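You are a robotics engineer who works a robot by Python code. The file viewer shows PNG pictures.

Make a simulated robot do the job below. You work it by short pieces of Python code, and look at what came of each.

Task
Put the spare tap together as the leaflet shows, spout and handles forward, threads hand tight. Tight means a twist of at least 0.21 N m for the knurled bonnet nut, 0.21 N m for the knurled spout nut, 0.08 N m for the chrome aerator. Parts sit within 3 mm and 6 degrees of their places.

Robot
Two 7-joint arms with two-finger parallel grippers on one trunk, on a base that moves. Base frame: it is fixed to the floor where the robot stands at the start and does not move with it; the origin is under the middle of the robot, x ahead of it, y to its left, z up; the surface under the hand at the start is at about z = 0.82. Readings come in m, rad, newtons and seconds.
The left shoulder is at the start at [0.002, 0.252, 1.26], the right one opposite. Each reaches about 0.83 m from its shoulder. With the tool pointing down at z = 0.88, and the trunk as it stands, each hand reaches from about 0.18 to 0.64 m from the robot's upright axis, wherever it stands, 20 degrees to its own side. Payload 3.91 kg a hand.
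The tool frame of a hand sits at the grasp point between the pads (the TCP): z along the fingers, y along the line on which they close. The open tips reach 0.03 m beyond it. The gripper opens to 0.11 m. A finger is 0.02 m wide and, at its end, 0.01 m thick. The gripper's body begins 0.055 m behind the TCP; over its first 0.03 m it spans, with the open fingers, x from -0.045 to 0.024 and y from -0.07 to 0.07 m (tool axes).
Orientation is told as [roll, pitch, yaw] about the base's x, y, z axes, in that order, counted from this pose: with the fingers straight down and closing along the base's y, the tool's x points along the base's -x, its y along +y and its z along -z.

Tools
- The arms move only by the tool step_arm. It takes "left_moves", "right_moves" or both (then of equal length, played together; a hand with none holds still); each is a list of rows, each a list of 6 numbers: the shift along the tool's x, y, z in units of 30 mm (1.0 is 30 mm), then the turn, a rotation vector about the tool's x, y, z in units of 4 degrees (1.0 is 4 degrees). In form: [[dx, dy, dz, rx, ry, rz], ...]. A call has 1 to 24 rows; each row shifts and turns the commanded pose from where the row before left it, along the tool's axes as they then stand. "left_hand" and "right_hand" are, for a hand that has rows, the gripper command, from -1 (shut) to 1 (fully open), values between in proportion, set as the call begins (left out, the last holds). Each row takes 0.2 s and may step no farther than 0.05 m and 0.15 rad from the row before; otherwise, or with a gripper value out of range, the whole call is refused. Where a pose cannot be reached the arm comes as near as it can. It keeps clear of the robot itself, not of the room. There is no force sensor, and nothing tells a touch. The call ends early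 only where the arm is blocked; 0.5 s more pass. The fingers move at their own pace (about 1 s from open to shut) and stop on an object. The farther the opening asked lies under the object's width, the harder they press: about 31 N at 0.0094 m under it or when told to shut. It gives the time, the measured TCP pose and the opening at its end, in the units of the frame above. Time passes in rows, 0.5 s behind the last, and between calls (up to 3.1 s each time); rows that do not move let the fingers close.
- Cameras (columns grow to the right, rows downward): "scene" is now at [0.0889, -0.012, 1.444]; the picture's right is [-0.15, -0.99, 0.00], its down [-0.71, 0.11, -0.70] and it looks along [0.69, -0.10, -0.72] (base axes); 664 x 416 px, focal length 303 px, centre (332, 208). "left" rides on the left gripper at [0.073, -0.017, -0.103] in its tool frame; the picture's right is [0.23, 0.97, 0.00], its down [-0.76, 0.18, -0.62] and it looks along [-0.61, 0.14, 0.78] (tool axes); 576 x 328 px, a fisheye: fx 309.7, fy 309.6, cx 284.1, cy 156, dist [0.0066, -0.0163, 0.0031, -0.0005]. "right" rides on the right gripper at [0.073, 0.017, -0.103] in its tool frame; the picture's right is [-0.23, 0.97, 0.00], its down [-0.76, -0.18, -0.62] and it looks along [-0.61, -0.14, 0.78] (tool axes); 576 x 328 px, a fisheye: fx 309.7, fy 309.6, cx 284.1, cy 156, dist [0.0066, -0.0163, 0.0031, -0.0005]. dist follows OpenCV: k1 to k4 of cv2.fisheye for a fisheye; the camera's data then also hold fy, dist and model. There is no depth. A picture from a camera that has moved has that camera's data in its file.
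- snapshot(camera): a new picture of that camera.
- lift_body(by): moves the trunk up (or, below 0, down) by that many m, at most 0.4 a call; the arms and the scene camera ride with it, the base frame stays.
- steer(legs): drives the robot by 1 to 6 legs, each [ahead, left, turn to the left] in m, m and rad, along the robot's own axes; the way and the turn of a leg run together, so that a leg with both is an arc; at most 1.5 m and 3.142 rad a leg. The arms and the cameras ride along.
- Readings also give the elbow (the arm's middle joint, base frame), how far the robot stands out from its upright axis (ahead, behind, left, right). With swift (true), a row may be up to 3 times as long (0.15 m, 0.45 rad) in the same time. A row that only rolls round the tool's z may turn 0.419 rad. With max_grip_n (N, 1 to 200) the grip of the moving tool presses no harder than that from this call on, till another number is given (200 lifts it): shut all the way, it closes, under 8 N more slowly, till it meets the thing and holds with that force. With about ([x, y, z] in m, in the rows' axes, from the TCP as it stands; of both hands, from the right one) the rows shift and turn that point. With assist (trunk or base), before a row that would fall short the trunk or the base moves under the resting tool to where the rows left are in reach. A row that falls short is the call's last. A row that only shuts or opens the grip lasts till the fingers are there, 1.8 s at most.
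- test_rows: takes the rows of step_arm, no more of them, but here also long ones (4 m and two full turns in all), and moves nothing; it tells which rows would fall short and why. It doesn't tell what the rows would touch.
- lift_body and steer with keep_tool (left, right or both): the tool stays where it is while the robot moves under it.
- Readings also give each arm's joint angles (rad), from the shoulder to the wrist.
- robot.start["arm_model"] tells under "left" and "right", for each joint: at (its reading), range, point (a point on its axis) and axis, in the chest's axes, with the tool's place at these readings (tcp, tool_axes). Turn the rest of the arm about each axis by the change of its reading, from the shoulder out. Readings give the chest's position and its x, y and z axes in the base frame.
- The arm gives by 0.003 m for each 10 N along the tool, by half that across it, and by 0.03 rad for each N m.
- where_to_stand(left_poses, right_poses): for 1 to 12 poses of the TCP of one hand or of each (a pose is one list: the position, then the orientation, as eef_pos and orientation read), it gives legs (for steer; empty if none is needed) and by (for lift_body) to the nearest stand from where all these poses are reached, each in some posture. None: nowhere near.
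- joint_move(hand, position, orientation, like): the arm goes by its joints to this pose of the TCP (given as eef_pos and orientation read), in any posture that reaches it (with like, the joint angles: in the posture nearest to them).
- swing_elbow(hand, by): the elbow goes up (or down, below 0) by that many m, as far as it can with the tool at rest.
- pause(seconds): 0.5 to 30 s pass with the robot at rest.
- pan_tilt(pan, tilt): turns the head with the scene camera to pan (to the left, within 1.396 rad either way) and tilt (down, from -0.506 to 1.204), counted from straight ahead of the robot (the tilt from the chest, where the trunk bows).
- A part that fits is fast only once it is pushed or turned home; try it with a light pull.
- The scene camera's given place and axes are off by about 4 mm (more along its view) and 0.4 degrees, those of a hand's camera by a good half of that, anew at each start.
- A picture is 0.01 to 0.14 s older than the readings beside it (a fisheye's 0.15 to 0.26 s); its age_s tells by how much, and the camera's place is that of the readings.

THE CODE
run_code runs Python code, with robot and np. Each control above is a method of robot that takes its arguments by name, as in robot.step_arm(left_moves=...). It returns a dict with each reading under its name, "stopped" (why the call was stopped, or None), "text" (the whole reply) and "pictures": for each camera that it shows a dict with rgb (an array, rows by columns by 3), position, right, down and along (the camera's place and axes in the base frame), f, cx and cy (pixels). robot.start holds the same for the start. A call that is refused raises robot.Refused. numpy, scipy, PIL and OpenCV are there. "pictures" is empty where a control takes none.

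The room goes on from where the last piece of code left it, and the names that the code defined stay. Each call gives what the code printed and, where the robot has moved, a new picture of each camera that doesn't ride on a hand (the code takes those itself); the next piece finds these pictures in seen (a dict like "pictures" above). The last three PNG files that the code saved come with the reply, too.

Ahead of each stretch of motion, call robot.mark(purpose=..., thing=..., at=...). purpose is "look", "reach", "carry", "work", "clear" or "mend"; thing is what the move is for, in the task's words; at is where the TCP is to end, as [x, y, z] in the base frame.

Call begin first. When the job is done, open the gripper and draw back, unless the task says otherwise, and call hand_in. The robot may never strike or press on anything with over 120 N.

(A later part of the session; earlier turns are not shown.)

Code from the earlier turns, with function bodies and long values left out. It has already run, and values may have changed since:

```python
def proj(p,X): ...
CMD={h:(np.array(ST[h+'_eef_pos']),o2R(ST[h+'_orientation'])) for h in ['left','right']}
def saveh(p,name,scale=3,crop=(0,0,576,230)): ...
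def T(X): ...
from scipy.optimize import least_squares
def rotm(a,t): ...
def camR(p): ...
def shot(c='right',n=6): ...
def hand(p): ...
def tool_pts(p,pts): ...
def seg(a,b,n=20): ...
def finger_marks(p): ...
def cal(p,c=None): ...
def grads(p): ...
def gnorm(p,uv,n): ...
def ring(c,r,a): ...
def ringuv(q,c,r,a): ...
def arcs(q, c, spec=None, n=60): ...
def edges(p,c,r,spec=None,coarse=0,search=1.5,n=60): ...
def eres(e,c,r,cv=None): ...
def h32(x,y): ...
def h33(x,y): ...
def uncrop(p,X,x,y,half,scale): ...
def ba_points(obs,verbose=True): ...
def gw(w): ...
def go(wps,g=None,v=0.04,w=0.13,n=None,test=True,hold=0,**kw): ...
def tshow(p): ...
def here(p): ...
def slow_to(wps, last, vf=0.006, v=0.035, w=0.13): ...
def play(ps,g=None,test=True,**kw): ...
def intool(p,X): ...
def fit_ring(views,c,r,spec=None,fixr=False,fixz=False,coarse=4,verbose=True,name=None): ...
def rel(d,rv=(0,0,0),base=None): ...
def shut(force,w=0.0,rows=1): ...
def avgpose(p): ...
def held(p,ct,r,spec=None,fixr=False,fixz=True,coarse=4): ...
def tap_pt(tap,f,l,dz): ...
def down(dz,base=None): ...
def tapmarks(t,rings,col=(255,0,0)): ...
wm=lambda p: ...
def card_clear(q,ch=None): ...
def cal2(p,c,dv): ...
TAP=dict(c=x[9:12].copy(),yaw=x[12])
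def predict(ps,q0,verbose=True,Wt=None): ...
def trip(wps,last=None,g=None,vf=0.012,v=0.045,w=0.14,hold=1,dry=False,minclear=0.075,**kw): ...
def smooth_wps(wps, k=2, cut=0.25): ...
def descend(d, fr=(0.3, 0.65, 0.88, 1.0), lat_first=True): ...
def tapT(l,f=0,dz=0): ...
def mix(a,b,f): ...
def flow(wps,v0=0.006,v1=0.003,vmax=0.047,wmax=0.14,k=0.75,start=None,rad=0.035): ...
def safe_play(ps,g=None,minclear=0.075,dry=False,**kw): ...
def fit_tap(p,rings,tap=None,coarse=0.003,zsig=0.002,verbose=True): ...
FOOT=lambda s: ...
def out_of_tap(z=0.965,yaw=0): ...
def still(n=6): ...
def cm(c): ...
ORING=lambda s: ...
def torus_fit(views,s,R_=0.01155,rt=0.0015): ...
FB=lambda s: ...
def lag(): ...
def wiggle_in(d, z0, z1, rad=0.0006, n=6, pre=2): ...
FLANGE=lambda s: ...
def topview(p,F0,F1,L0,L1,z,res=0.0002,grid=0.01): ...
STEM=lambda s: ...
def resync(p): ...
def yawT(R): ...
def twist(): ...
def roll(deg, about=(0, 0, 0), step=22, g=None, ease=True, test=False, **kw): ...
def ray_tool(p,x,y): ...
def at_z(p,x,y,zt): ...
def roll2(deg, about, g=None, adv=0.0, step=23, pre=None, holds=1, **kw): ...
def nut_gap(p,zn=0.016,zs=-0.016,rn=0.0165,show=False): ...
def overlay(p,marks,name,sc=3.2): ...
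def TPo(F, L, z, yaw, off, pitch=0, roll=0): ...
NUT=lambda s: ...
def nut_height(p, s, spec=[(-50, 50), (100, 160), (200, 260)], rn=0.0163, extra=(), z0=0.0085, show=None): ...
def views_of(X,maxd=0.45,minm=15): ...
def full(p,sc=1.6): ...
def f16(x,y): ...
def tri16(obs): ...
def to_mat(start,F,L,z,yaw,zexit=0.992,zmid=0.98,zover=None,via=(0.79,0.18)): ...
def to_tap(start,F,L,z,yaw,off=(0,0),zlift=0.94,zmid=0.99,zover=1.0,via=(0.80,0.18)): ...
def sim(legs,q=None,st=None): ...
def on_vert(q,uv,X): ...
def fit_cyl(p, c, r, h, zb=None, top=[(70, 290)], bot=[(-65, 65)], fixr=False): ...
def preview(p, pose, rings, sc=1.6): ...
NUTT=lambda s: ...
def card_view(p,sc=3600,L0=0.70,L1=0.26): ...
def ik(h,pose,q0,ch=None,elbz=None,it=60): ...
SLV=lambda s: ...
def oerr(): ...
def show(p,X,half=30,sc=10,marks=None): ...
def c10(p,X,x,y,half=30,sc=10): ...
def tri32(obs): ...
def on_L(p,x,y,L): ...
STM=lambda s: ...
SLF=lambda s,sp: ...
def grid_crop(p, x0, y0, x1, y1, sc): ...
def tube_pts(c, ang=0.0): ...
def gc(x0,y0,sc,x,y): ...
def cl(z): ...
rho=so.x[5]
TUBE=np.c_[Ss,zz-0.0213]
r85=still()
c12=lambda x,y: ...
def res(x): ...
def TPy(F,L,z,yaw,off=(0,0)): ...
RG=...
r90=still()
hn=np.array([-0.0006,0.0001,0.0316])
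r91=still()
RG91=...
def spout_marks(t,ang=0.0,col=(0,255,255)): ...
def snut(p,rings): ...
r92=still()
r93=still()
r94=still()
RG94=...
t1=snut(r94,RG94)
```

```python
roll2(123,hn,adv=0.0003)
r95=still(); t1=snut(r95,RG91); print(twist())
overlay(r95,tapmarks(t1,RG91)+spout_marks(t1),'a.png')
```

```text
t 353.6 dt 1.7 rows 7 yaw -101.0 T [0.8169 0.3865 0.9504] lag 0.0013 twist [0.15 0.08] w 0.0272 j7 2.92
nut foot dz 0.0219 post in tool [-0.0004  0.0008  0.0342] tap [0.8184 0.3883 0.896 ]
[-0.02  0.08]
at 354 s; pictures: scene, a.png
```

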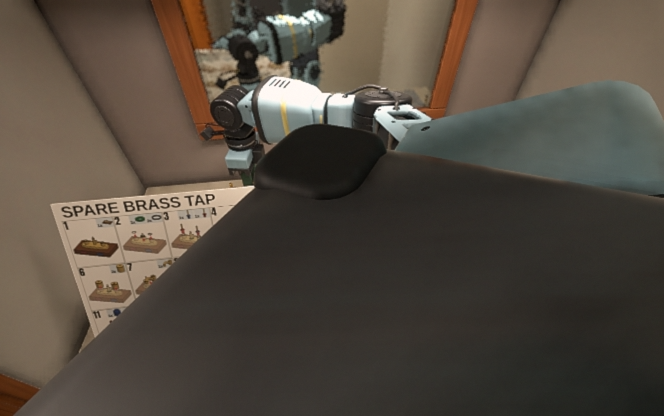

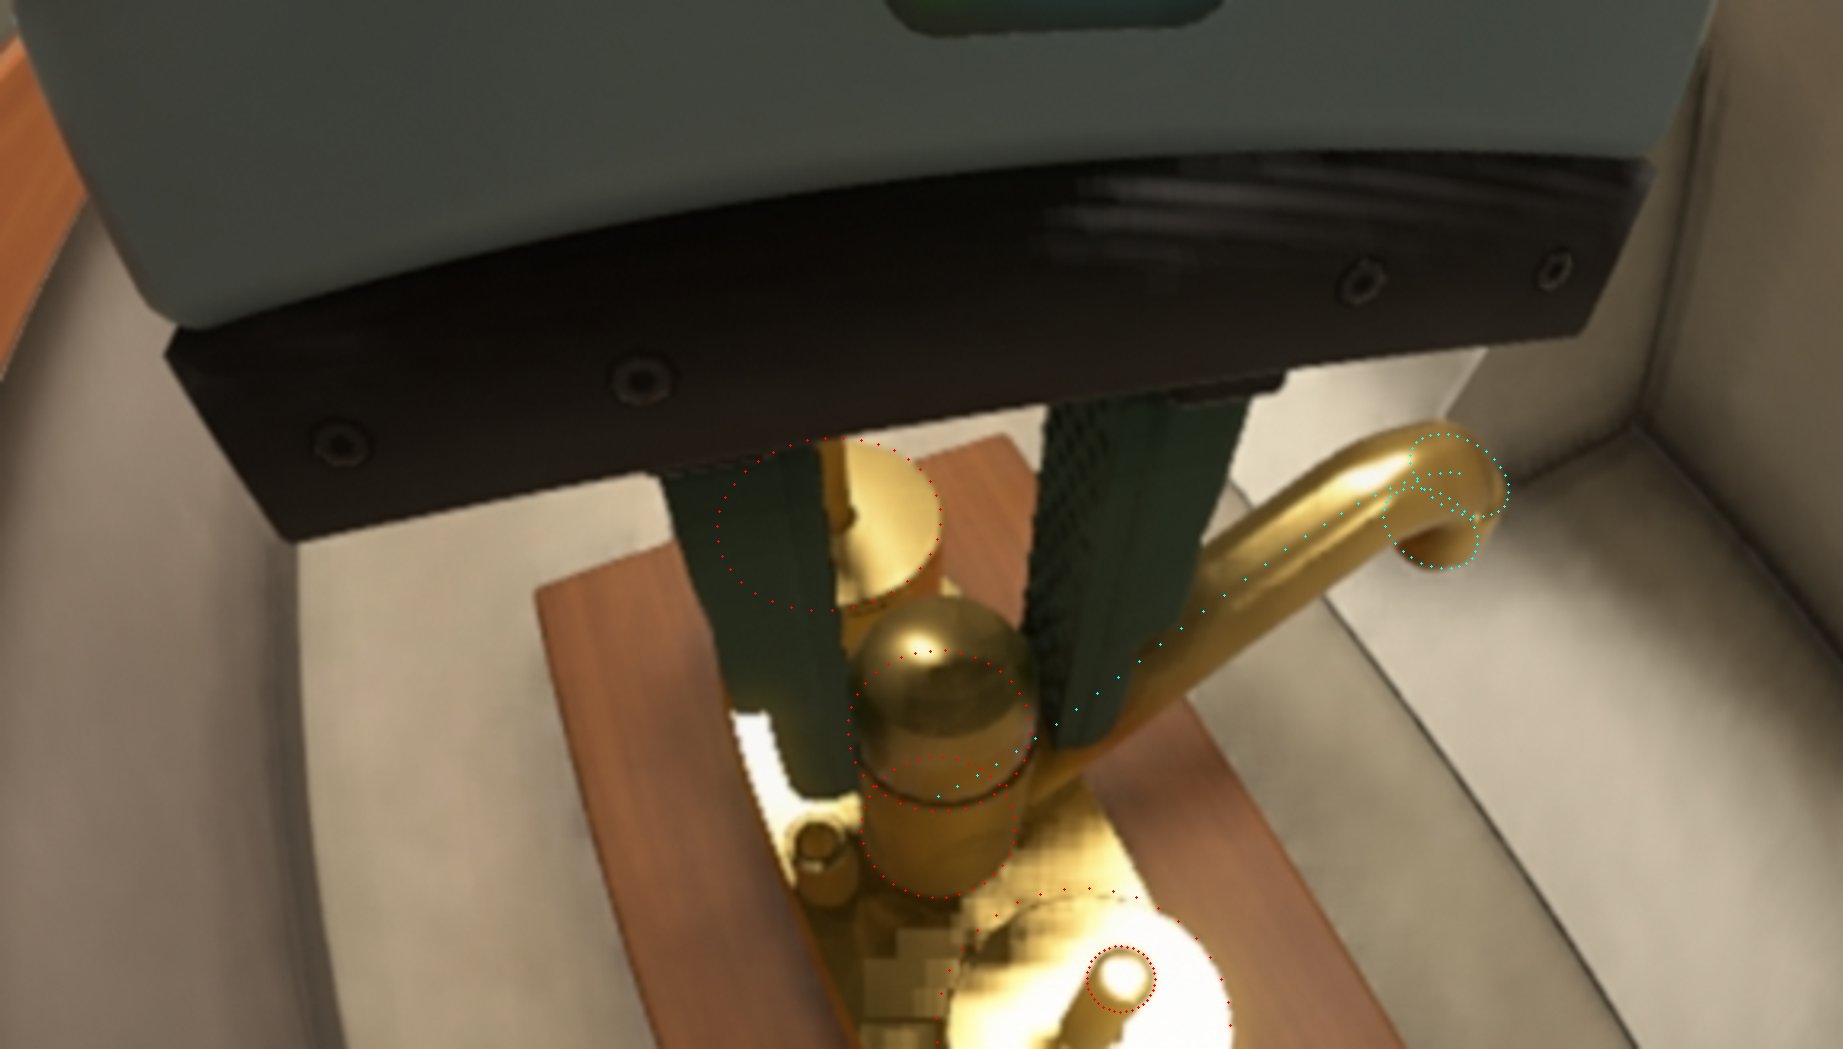

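```python
roll2(-323,hn,g=0.0355,holds=2)
roll2(110,hn,g=0.0,adv=0.0003,holds=3,max_grip_n=200)
r96=still(); print(twist())
RG96=[(0,-0.051,0.0432,0.004,[(60,300)]),(0,-0.051,0.0145,0.0212,[(100,260)]),(0,0.051,0.0145,0.0212,[(-100,60)]),(0,0,-0.0213,0.0147,[(-60,60)])]
t1=snut(r96,RG96); overlay(r96,tapmarks(t1,RG96)+spout_marks(t1),'a.png')
```

```text
t 358.3 dt 4.2 rows 18 yaw -138.0 T [0.8175 0.3875 0.9507] lag 0.0007 twist [0.11 0.16] w 0.0351 j7 -2.707
t 360.7 dt 2.4 rows 9 yaw 112.0 T [0.8161 0.3869 0.9505] lag 0.0015 twist [-0.01 -0.01] w 0.0269 j7 -0.789
[-0.01  0.06]
nut foot dz 0.0241 post in tool [0.001  0.0001 0.0365] tap [0.8188 0.3859 0.8935]
at 361 s; pictures: scene, a.png
```

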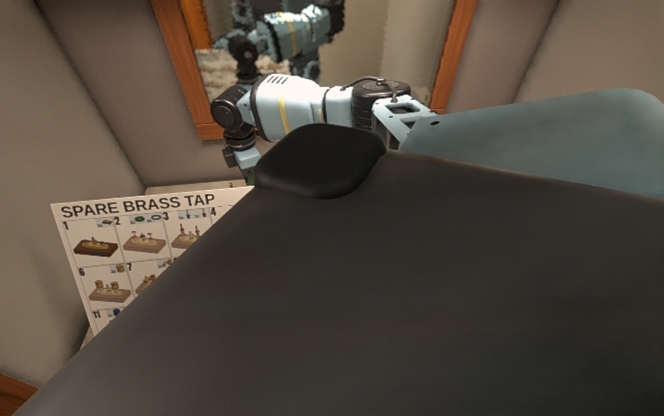

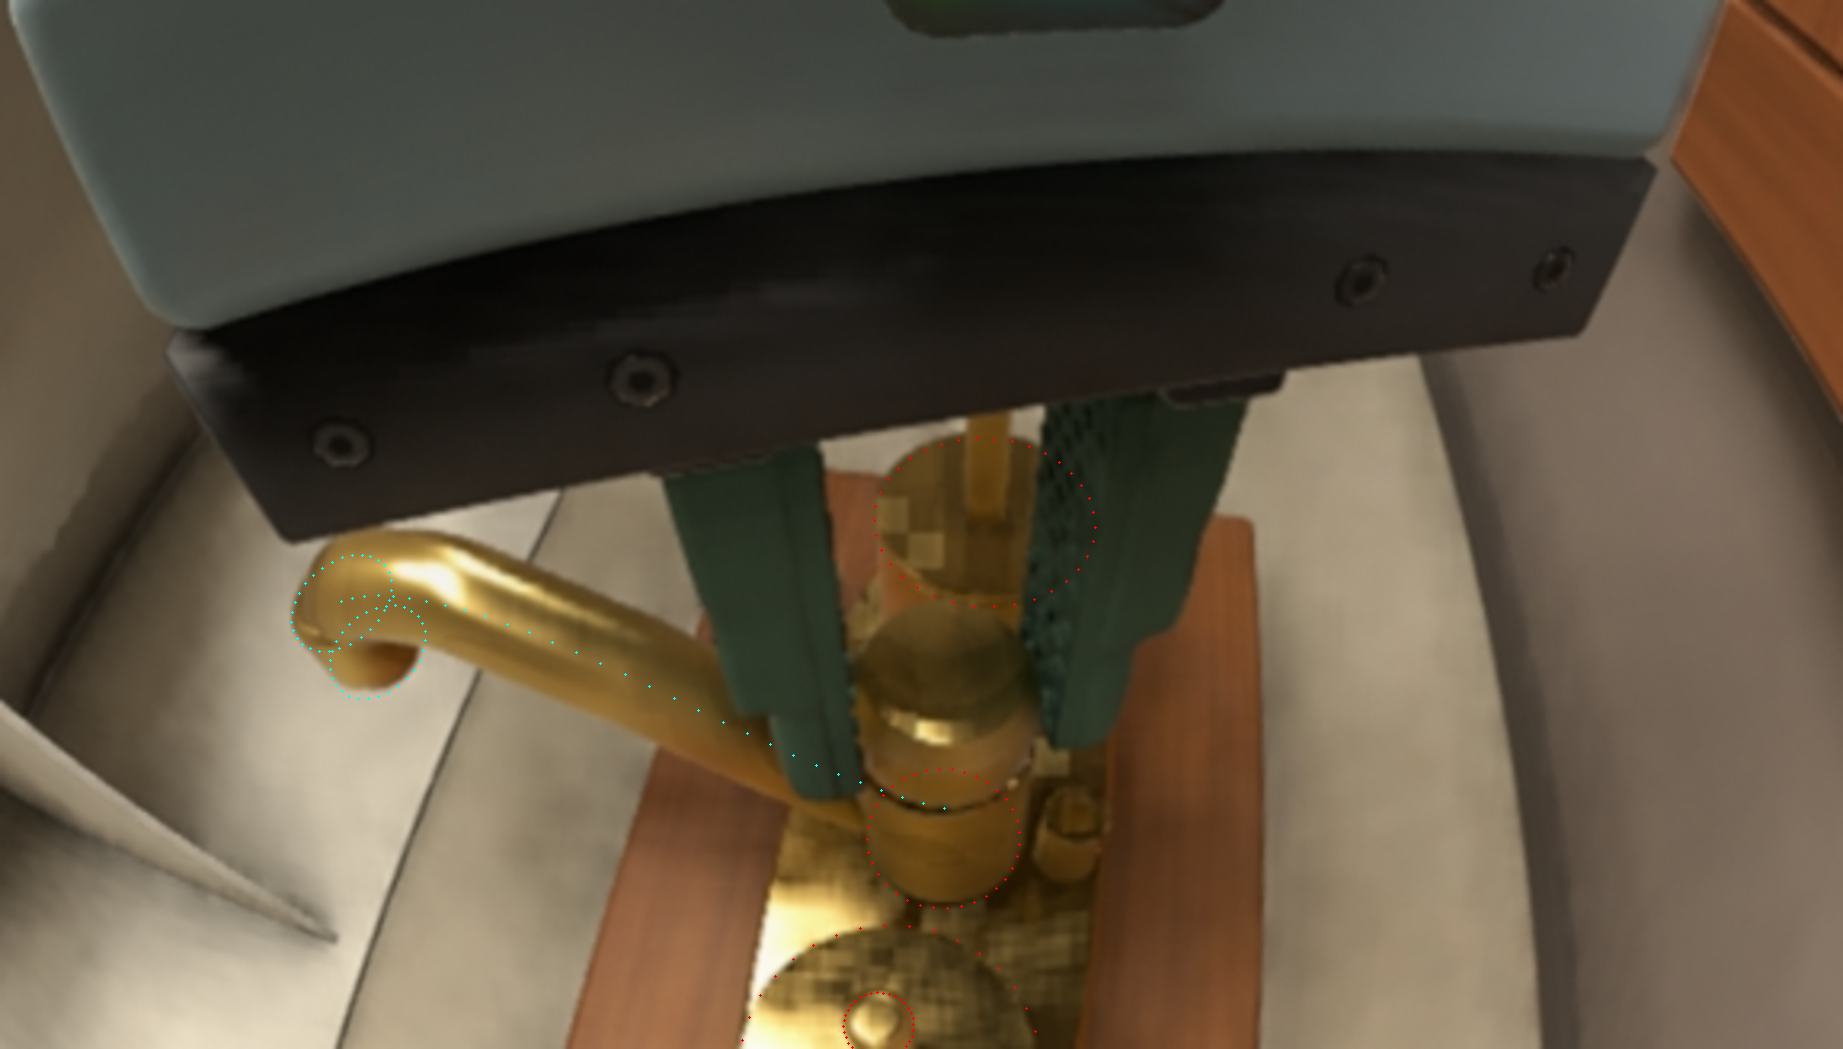

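```python
roll2(110,hn,adv=0.0003)
if twist().mean()<0.25: roll2(103,hn,adv=0.0003)
r97=still(); print(twist())
RG_=RG91 if yawT(CMD['right'][1])<-50 else RG94
t1=snut(r97,RG_); overlay(r97,tapmarks(t1,RG_)+spout_marks(t1),'a.png')
```

```text
t 362.7 dt 1.5 rows 6 yaw 2.0 T [0.8164 0.3866 0.9501] lag 0.0008 twist [-0.11 -0.12] w 0.0269 j7 1.138
t 364.3 dt 1.6 rows 6 yaw -101.0 T [0.818  0.3876 0.948 ] lag 0.0001 twist [-0.12 -0.06] w 0.0269 j7 2.925
[-0.19 -0.13]
nut foot dz 0.0208 post in tool [0.0007 0.0008 0.0332] tap [0.819  0.3877 0.8961]
at 365 s; pictures: scene, a.png
```

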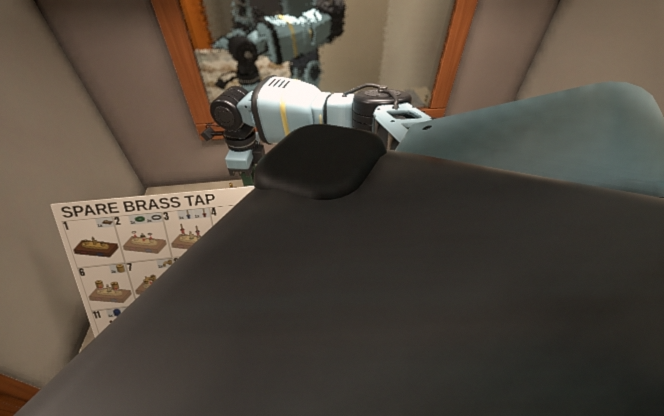

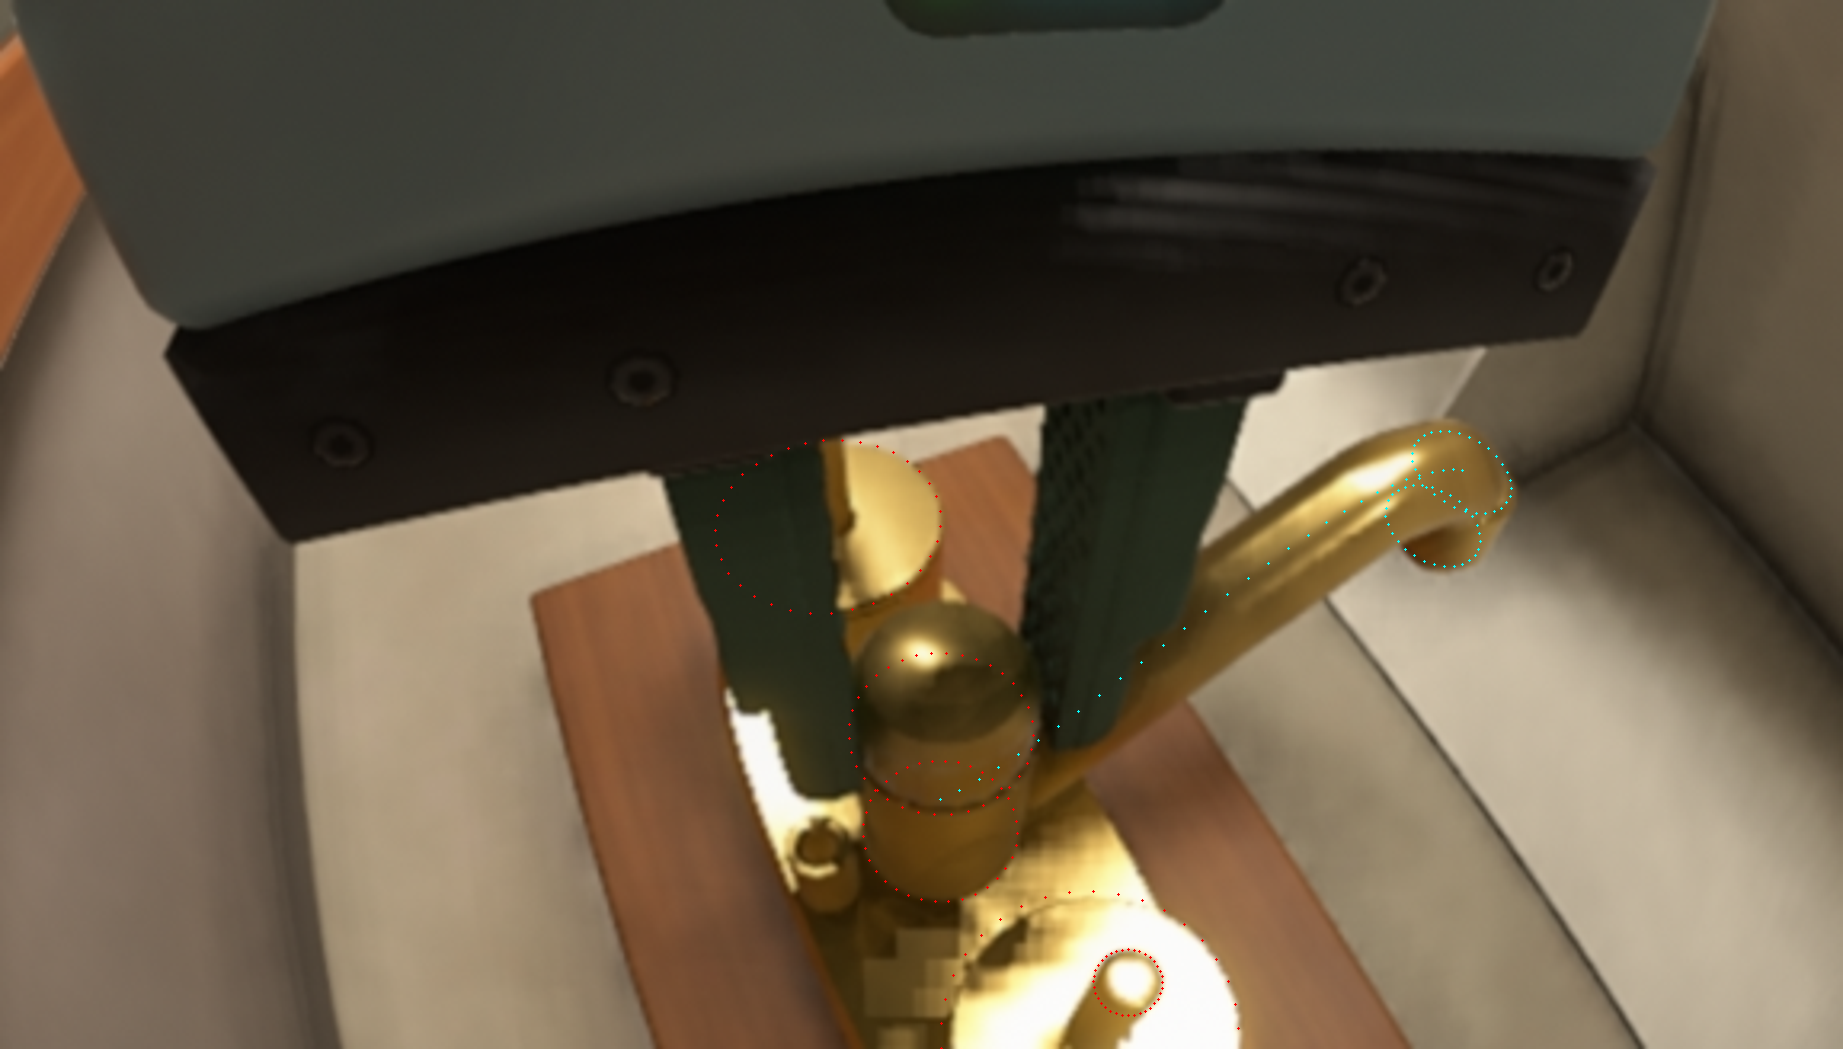

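```python
roll2(-323,hn,g=0.0355,pre=[0,0,-0.001],holds=2)
roll2(110,hn,g=0.0,adv=0.0003,holds=3,max_grip_n=200)
if twist().mean()<0.2: roll2(110,hn,adv=0.0002)
r98=still(); print(twist())
RG_=RG96 if yawT(CMD['right'][1])>60 else RG94
t1=snut(r98,RG_); overlay(r98,tapmarks(t1,RG_)+spout_marks(t1),'a.png')
```

```text
t 368.8 dt 4.0 rows 18 yaw -138.0 T [0.8172 0.3881 0.9506] lag 0.0016 twist [-0.03  0.01] w 0.0361 j7 -2.695
t 371.2 dt 2.4 rows 9 yaw 112.0 T [0.8182 0.3867 0.9503] lag 0.001 twist [0.03 0.03] w 0.0267 j7 -0.787
t 372.9 dt 1.7 rows 6 yaw 2.0 T [0.8161 0.3864 0.9505] lag 0.0013 twist [0.06 0.07] w 0.027 j7 1.126
[-0.04 -0.03]
nut foot dz 0.0221 post in tool [-0.0013 -0.0005  0.0342] tap [0.8177 0.3864 0.896 ]
at 373 s; pictures: scene, a.png
```

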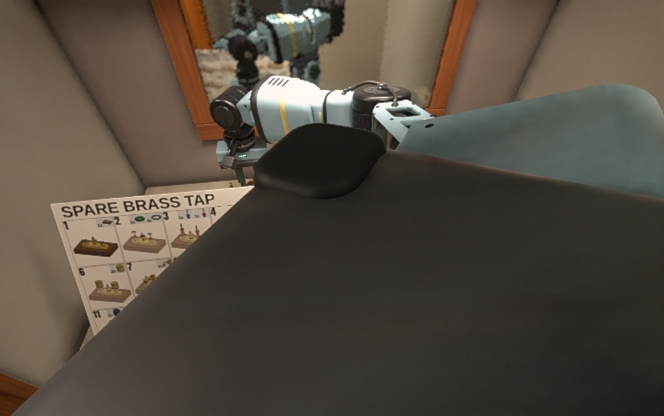

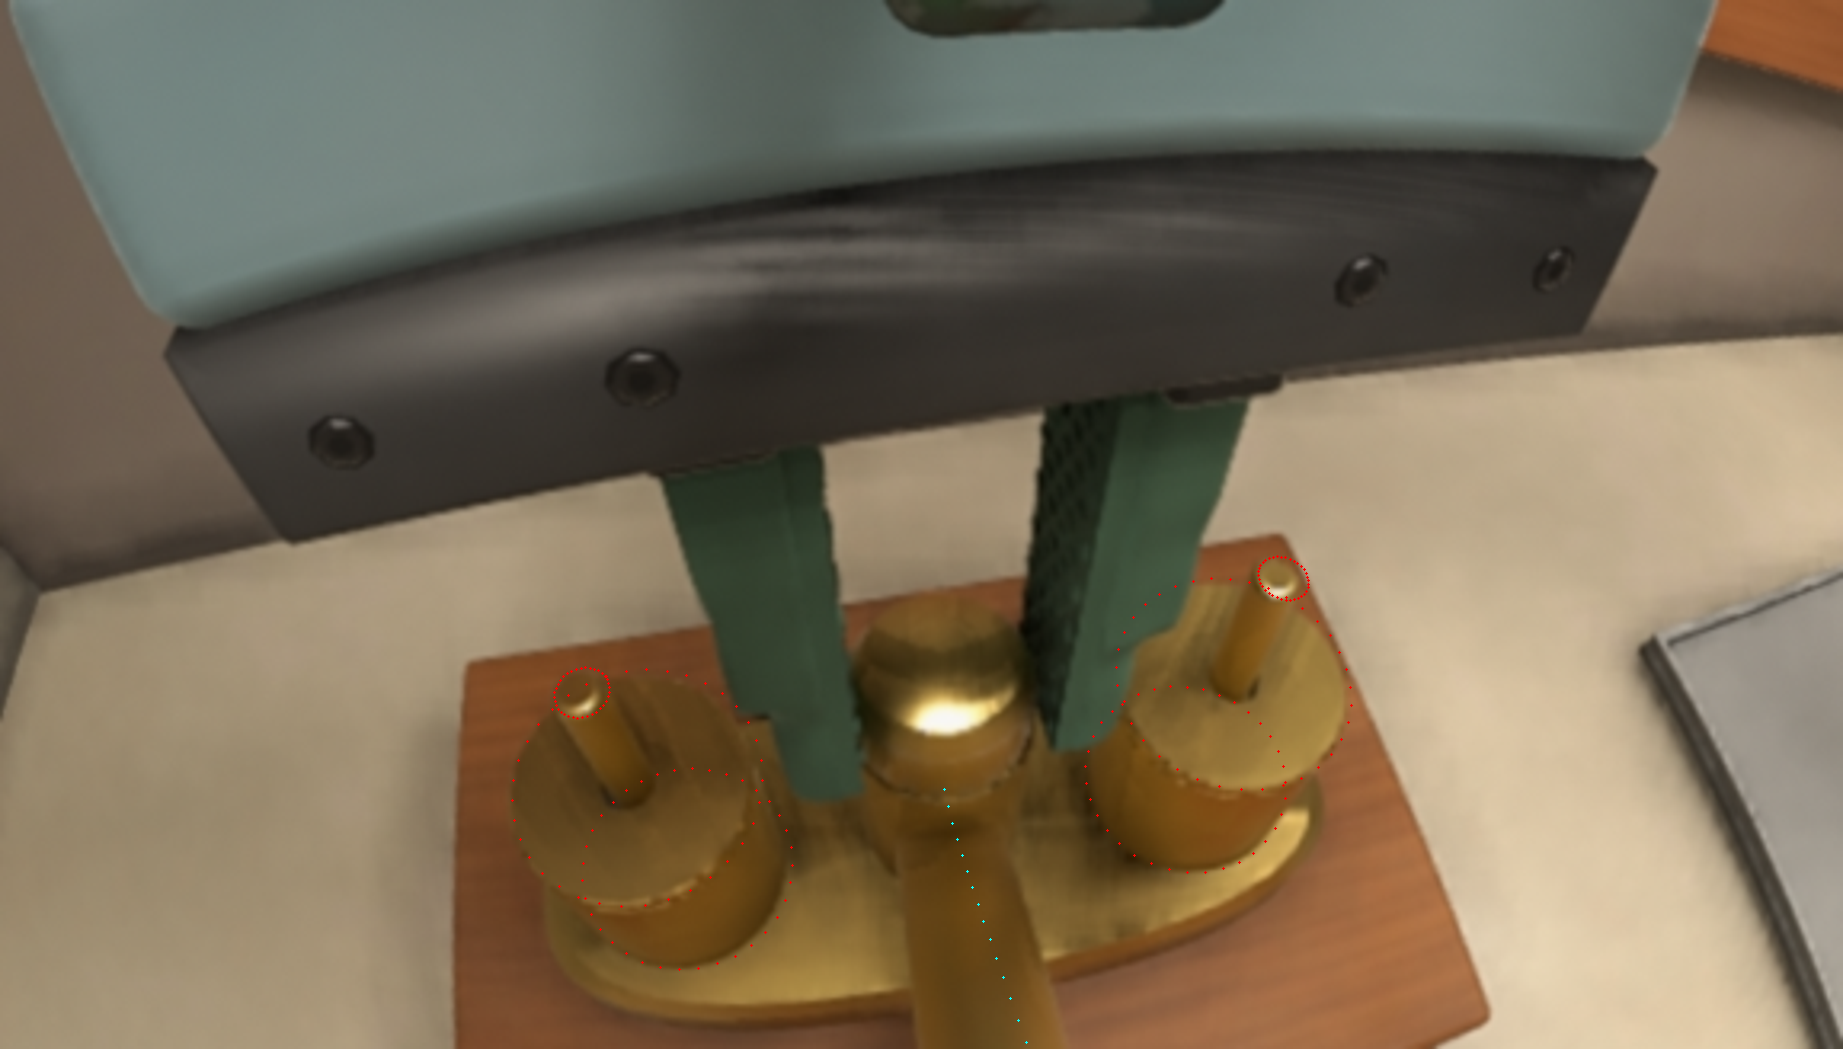

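```python
def spout_angle(p,t,smin=0.03,smax=0.1,a0=0.0,rng=12,verbose=True):
    # angle of the tube (deg, + = outlet toward -L, anticlockwise from above) by its two outlines
    q=cal(p); o=np.array(q['position']); best=[]
    sel=TUBE[(TUBE[:,0]>smin)&(TUBE[:,0]<smax)][::2]
    def outl(ang):
        a=np.radians(ang); C=np.array([tap_pt(t,-s*np.cos(a),-s*np.sin(a),z) for s,z in sel]); tg=np.gradient(C,axis=0)
        n=np.cross(C-o,tg); n/=np.linalg.norm(n,axis=1)[:,None]
        X=np.r_[C+n*rho,C-n*rho]; uv=proj(q,X); N=proj(q,X+np.r_[n,-n]*0.0005)-uv; N/=np.linalg.norm(N,axis=1)[:,None]
        ok=(uv[:,0]>3)&(uv[:,0]<572)&(uv[:,1]>3)&(uv[:,1]<324); return uv,N,ok,len(C)
    A=np.arange(a0-rng,a0+rng+0.01,0.2); sc=[]
    for ang in A:
        uv,N,ok,n=outl(ang); g=np.sqrt(np.minimum(gnorm(p,uv[ok],N[ok]),25)); side=(np.arange(2*n)<n)[ok]; sc.append([g[side].mean(),g[~side].mean()])
    sc=np.array(sc); k=sc.sum(1).argmax()
    if verbose: print('spout angle',round(A[k],1),'sides',np.round(A[sc.argmax(0)],1))
    return A[k]
RGF=RG94
for nm,p_ in (('r85',r85),('r94',r94),('r98',r98)):
    t_=fit_tap(p_,RGF,dict(c=TAP['c']+[0,0,0.0005],yaw=0.0),coarse=0.003,zsig=0.001); print(nm,end=' '); spout_angle(p_,t_,0.035,0.075)
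for nm,p_,R_ in (('r91',r91,RG91),('r95',r95,RG91),('r96',r96,RG96),('r97',r97,RG91)):
    t_=fit_tap(p_,R_,dict(c=TAP['c']+[0,0,0.0005],yaw=0.0),coarse=0.003,zsig=0.001,verbose=False); print(nm,end=' '); spout_angle(p_,t_,0.055,0.095)
```

```text
tap T [0.8179 0.3876 0.8954] yaw 0.21 rms [(0.38, 33), (0.14, 33), (0.55, 21), (0.44, 21), (0.57, 10), (0.58, 8)]
r85 spout angle -0.2 sides [-0.4  0.8]
tap T [0.8172 0.3878 0.8945] yaw 0.01 rms [(0.54, 21), (0.48, 22), (0.51, 18), (0.36, 22), (0.71, 14), (0.41, 15)]
r94 spout angle -0.6 sides [-0.6  0.4]
tap T [0.8176 0.3864 0.896 ] yaw 0.06 rms [(0.51, 28), (0.54, 25), (0.44, 19), (0.64, 17), (0.63, 8), (0.57, 15)]
r98 spout angle -5.2 sides [-5.6 -4. ]
r91 spout angle -0.0 sides [-0. -0.]
r95 spout angle -0.0 sides [-0.   0.2]
r96 spout angle -1.4 sides [-1.6 -1.2]
r97 spout angle -0.4 sides [-0.6 -0.4]
at 373 s; pictures: none, as the robot has not moved
```

```python
roll2(20,hn)
r99=still(); print(twist())
t1=fit_tap(r99,RGF,dict(c=TAP['c']+[0,0,0.0005],yaw=0.0),coarse=0.003,zsig=0.001); a=spout_angle(r99,t1,0.035,0.075,a0=-12,rng=18)
overlay(r99,tapmarks(t1,RGF)+spout_marks(t1,a),'a.png')
```

```text
t 374.1 dt 0.7 rows 2 yaw -18.0 T [0.8151 0.3872 0.9502] lag 0.001 twist [0.36 0.39] w 0.027 j7 1.477
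[0.19 0.16]
tap T [0.8177 0.3864 0.895 ] yaw -0.01 rms [(0.35, 19), (0.5, 19), (0.76, 18), (0.41, 17), (0.64, 12), (0.74, 13)]
spout angle -4.6 sides [-5.  -4.6]
at 375 s; pictures: scene, a.png
```

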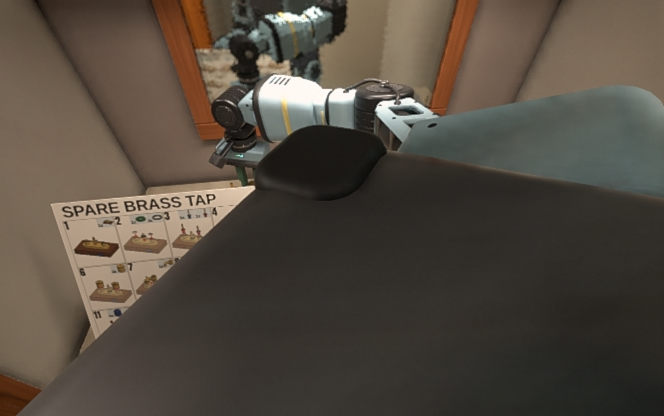

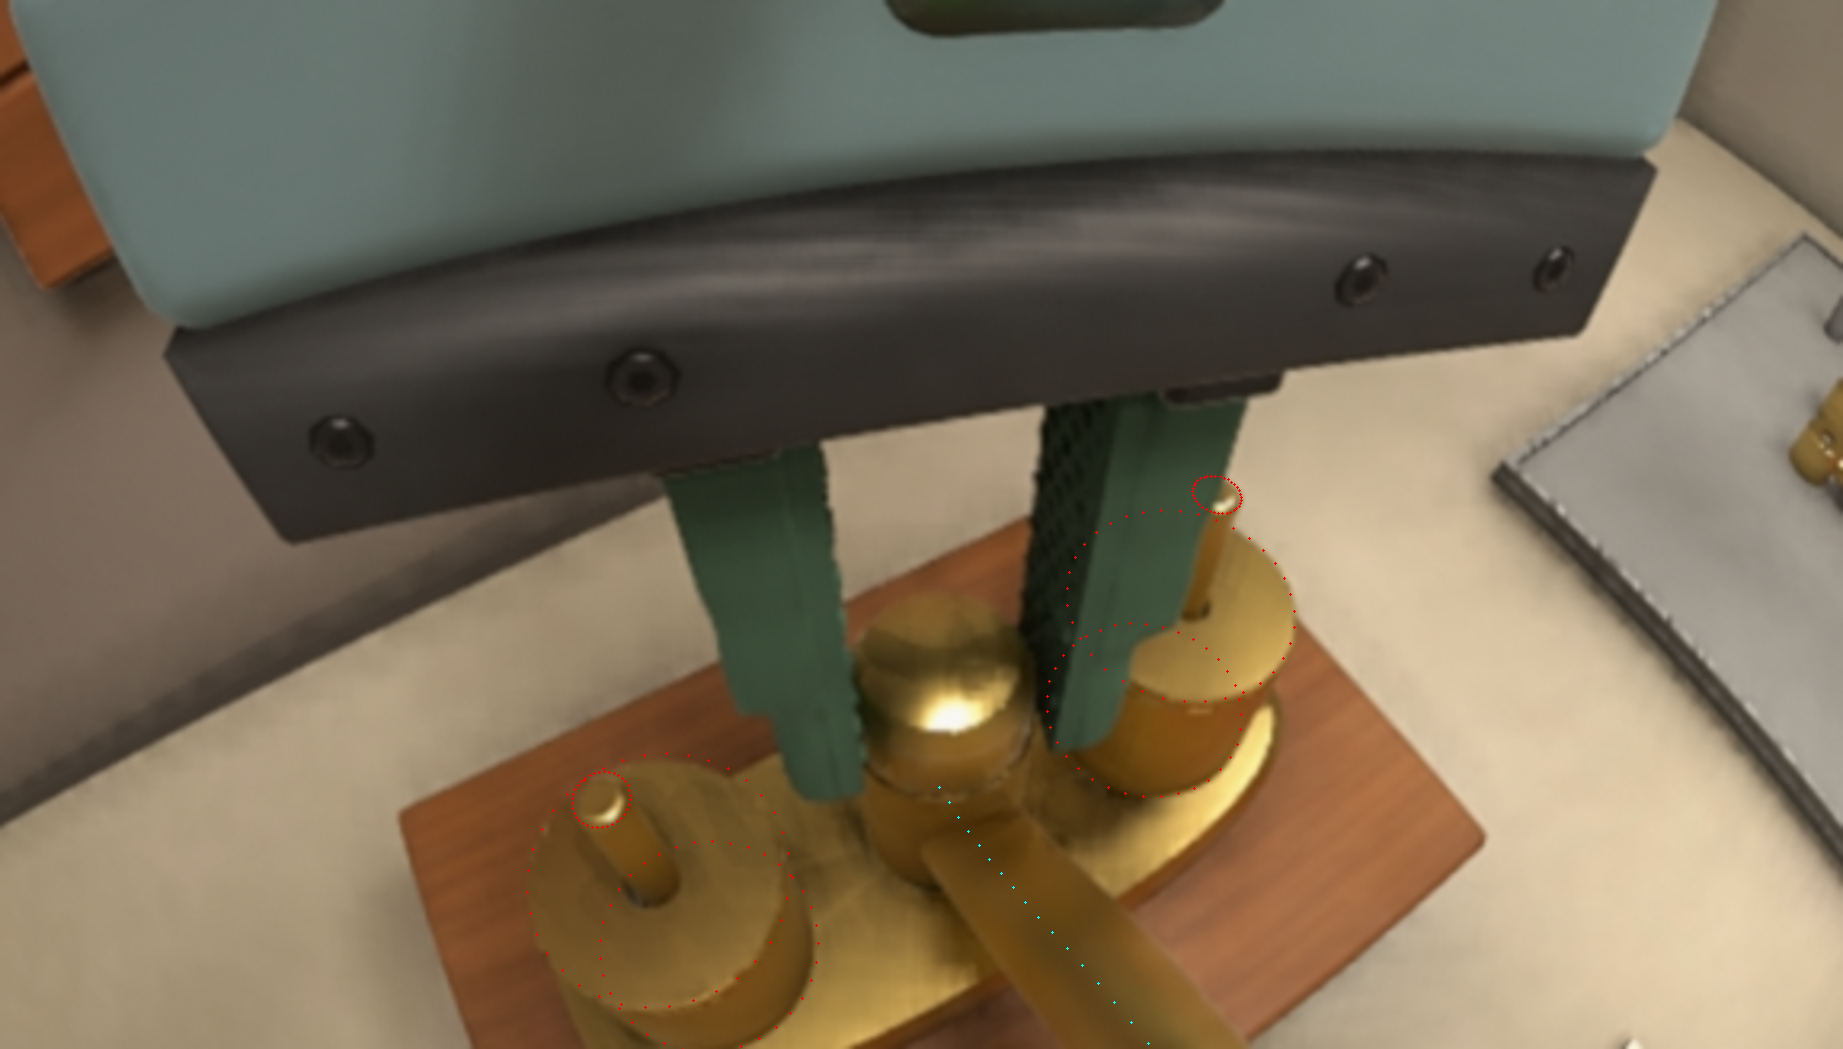

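```python
print(intool(r99,tap_pt(t1,0,0,0.019)))
robot.mark(purpose='mend',thing='spout',at=[float(x) for x in CMD['right'][0]-[0,0,0.011]])
def about_axis(pose,deg,ab,dz=0.0):
    p,R=pose; R2=R@rotm([0,0,1],np.radians(deg)); ab=np.asarray(ab,float); return (p+R@ab-R2@ab+R[:,2]*dz,R2)
b=CMD['right']
play([b,about_axis(b,-6,hn),about_axis(b,-13,hn,0.002),about_axis(b,-13,hn,0.008),about_axis(b,-13,hn,0.011)],g=0.035)
r100=still()
t1=fit_tap(r100,RGF,dict(c=TAP['c']+[0,0,0.0005],yaw=0.0),coarse=0.003,zsig=0.001); a=spout_angle(r100,t1,0.035,0.075,a0=-4,rng=10); print(intool(r100,tap_pt(t1,0,0,0.019)),twist(),lag())
overlay(r100,tapmarks(t1,RGF)+spout_marks(t1,a),'a.png')
```

```text
[-0.0024  0.0001  0.0352]
t 376.1 T [0.8169 0.3876 0.9381] w 0.0344 q [ 1.22  1.02 -1.23  1.26  1.37 -1.43  1.25] elbT [0.67 0.12 1.18]
tap T [0.8174 0.3871 0.8949] yaw 0.3 rms [(0.62, 31), (0.2, 32), (0.54, 18), (0.54, 18), (0.75, 10), (0.43, 9)]
spout angle -5.4 sides [-5.8 -5. ]
[-0.0012  0.0004  0.0241] [-0.1  -0.19] 0.0009530643805877315
at 377 s; pictures: scene, a.png
```

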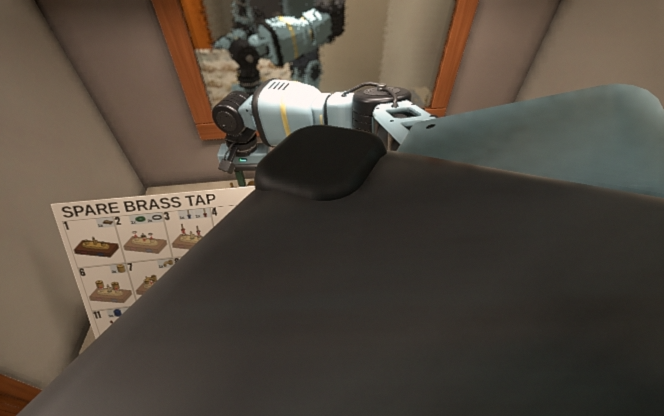

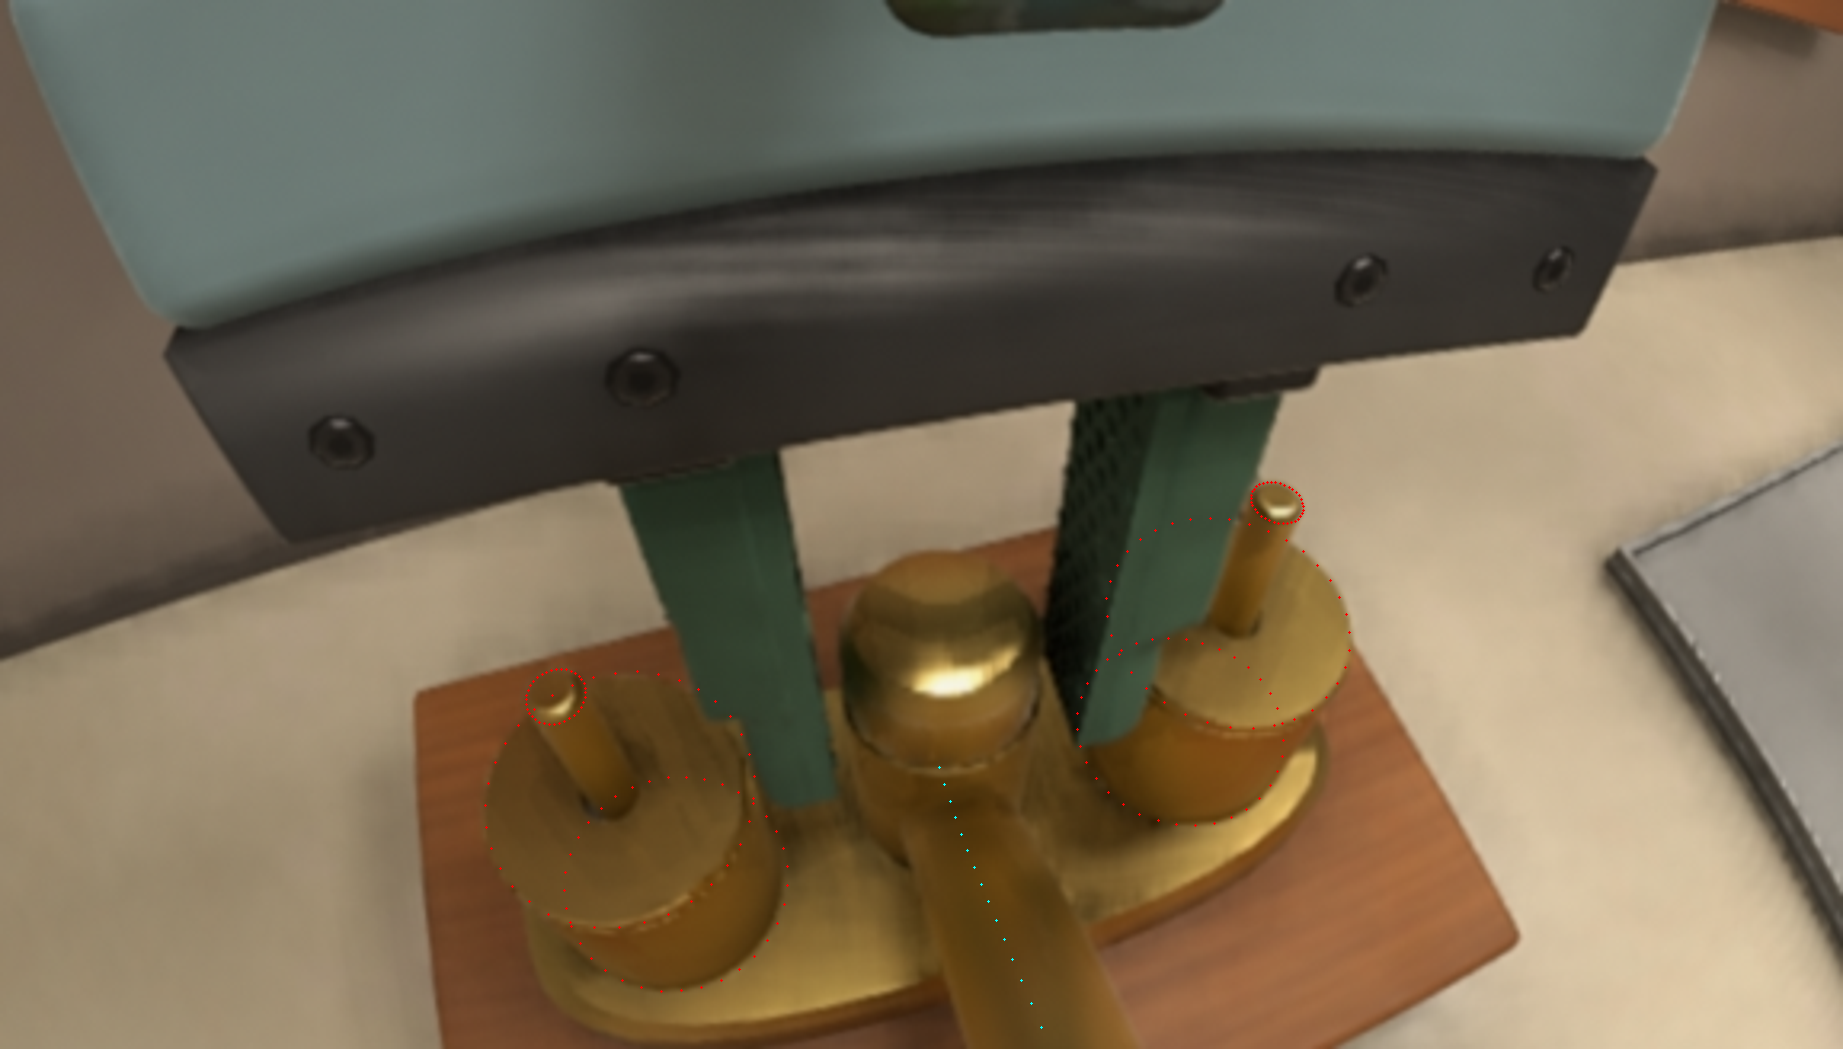

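```python
roll2(-5.6,[-0.001,0.0003,0.027],g=0.0,holds=3,max_grip_n=200)
r101=still()
t1=fit_tap(r101,RGF,dict(c=TAP['c']+[0,0,0.0005],yaw=0.0),coarse=0.003,zsig=0.001); a=spout_angle(r101,t1,0.035,0.075,a0=-2,rng=10); print(intool(r101,tap_pt(t1,0,0,0.019)),twist(),lag())
overlay(r101,tapmarks(t1,RGF)+spout_marks(t1,a),'a.png')
```

```text
t 378.2 dt 1.6 rows 5 yaw 0.6 T [0.817  0.3873 0.9386] lag 0.0011 twist [-0.1  -0.18] w 0.0294 j7 1.159
tap T [0.8172 0.3881 0.8945] yaw 0.08 rms [(0.49, 13), (0.3, 24), (0.55, 22), (0.44, 18), (0.65, 16), (0.56, 8)]
spout angle -4.6 sides [-4.8 -3.2]
[-0.0012  0.0006  0.0241] [-0.03 -0.04] 0.0010530648394493358
at 379 s; pictures: scene, a.png
```

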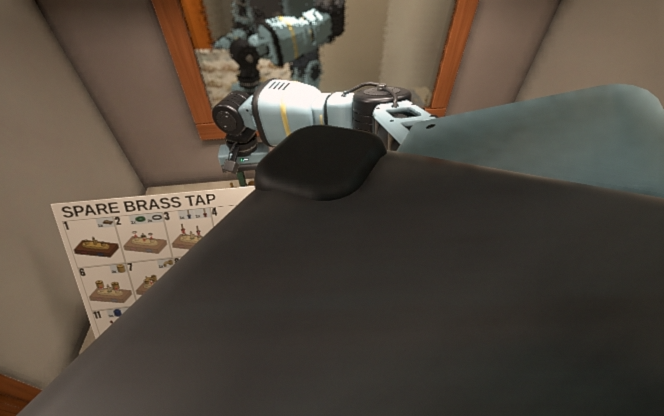

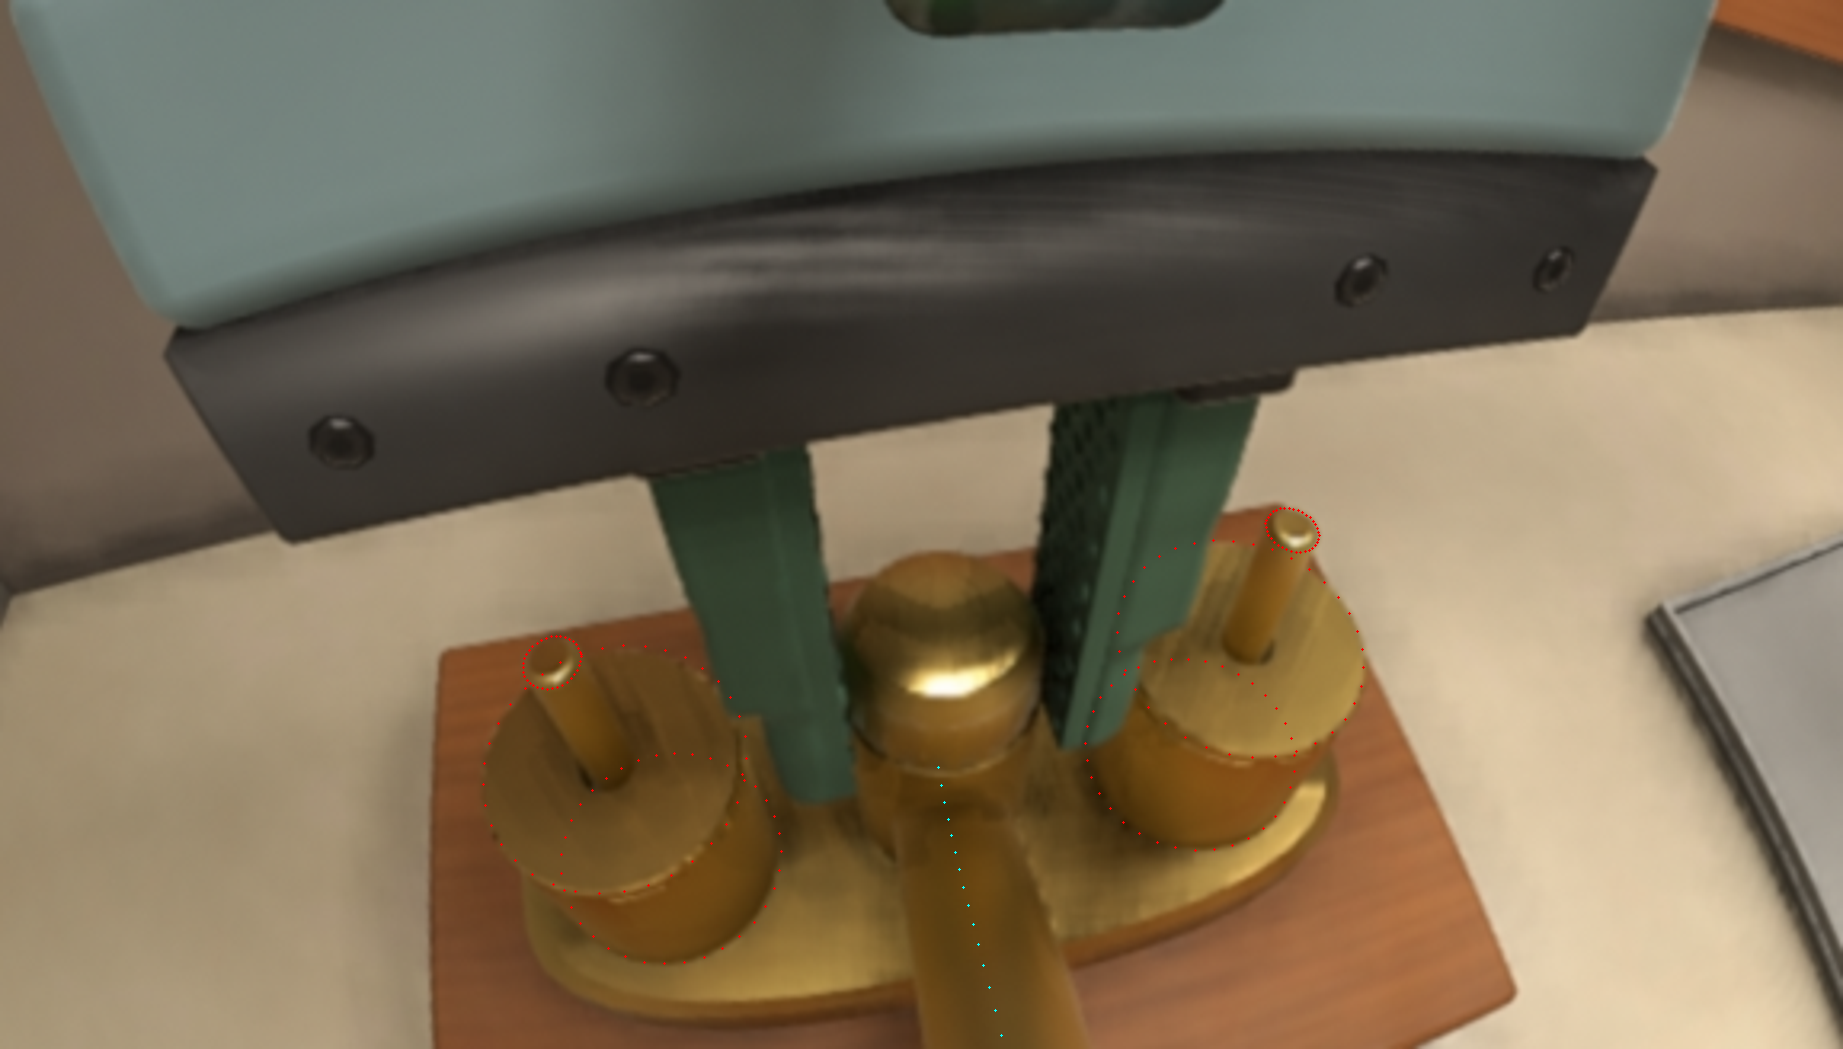

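```python
b=CMD['right']
play([b,rel([0,0,-0.004]),rel([0,0,-0.009]),rel([0,0,-0.011])],g=0.035)
roll2(-45,hn,g=0.0,holds=3,max_grip_n=200)
r102=still()
RG45=[STM(1),STM(-1),(0,0.051,0.0145,0.0212,[(-100,20)]),(0,-0.051,0.0145,0.0212,[(-40,40),(90,260)]),SLF(1,[(-60,20)]),SLF(-1,[(-50,50)])]
t1=fit_tap(r102,RG45,dict(c=TAP['c']+[0,0,0.0005],yaw=0.0),coarse=0.003,zsig=0.001); a=spout_angle(r102,t1,0.035,0.09,a0=-2,rng=10); print(intool(r102,tap_pt(t1,0,0,0.019)),twist(),lag())
overlay(r102,tapmarks(t1,RG45)+spout_marks(t1,a),'a.png')
```

```text
t 380.2 T [0.8176 0.386  0.9497] w 0.0357 q [ 1.24  1.04 -1.22  1.27  1.37 -1.46  1.16] elbT [0.67  0.117 1.184]
t 382.1 dt 1.9 rows 6 yaw 45.6 T [0.8179 0.3861 0.9497] lag 0.0002 twist [ 0.02 -0.03] w 0.0266 j7 0.372
tap T [0.8174 0.3883 0.8933] yaw 0.03 rms [(0.24, 24), (0.49, 20), (0.64, 12), (0.7, 24), (0.59, 13), (0.72, 8)]
spout angle -3.2 sides [-3.8 -3. ]
[-0.0011  0.0001  0.036 ] [0.22 0.15] 0.00029341231421298186
at 383 s; pictures: scene, a.png
```

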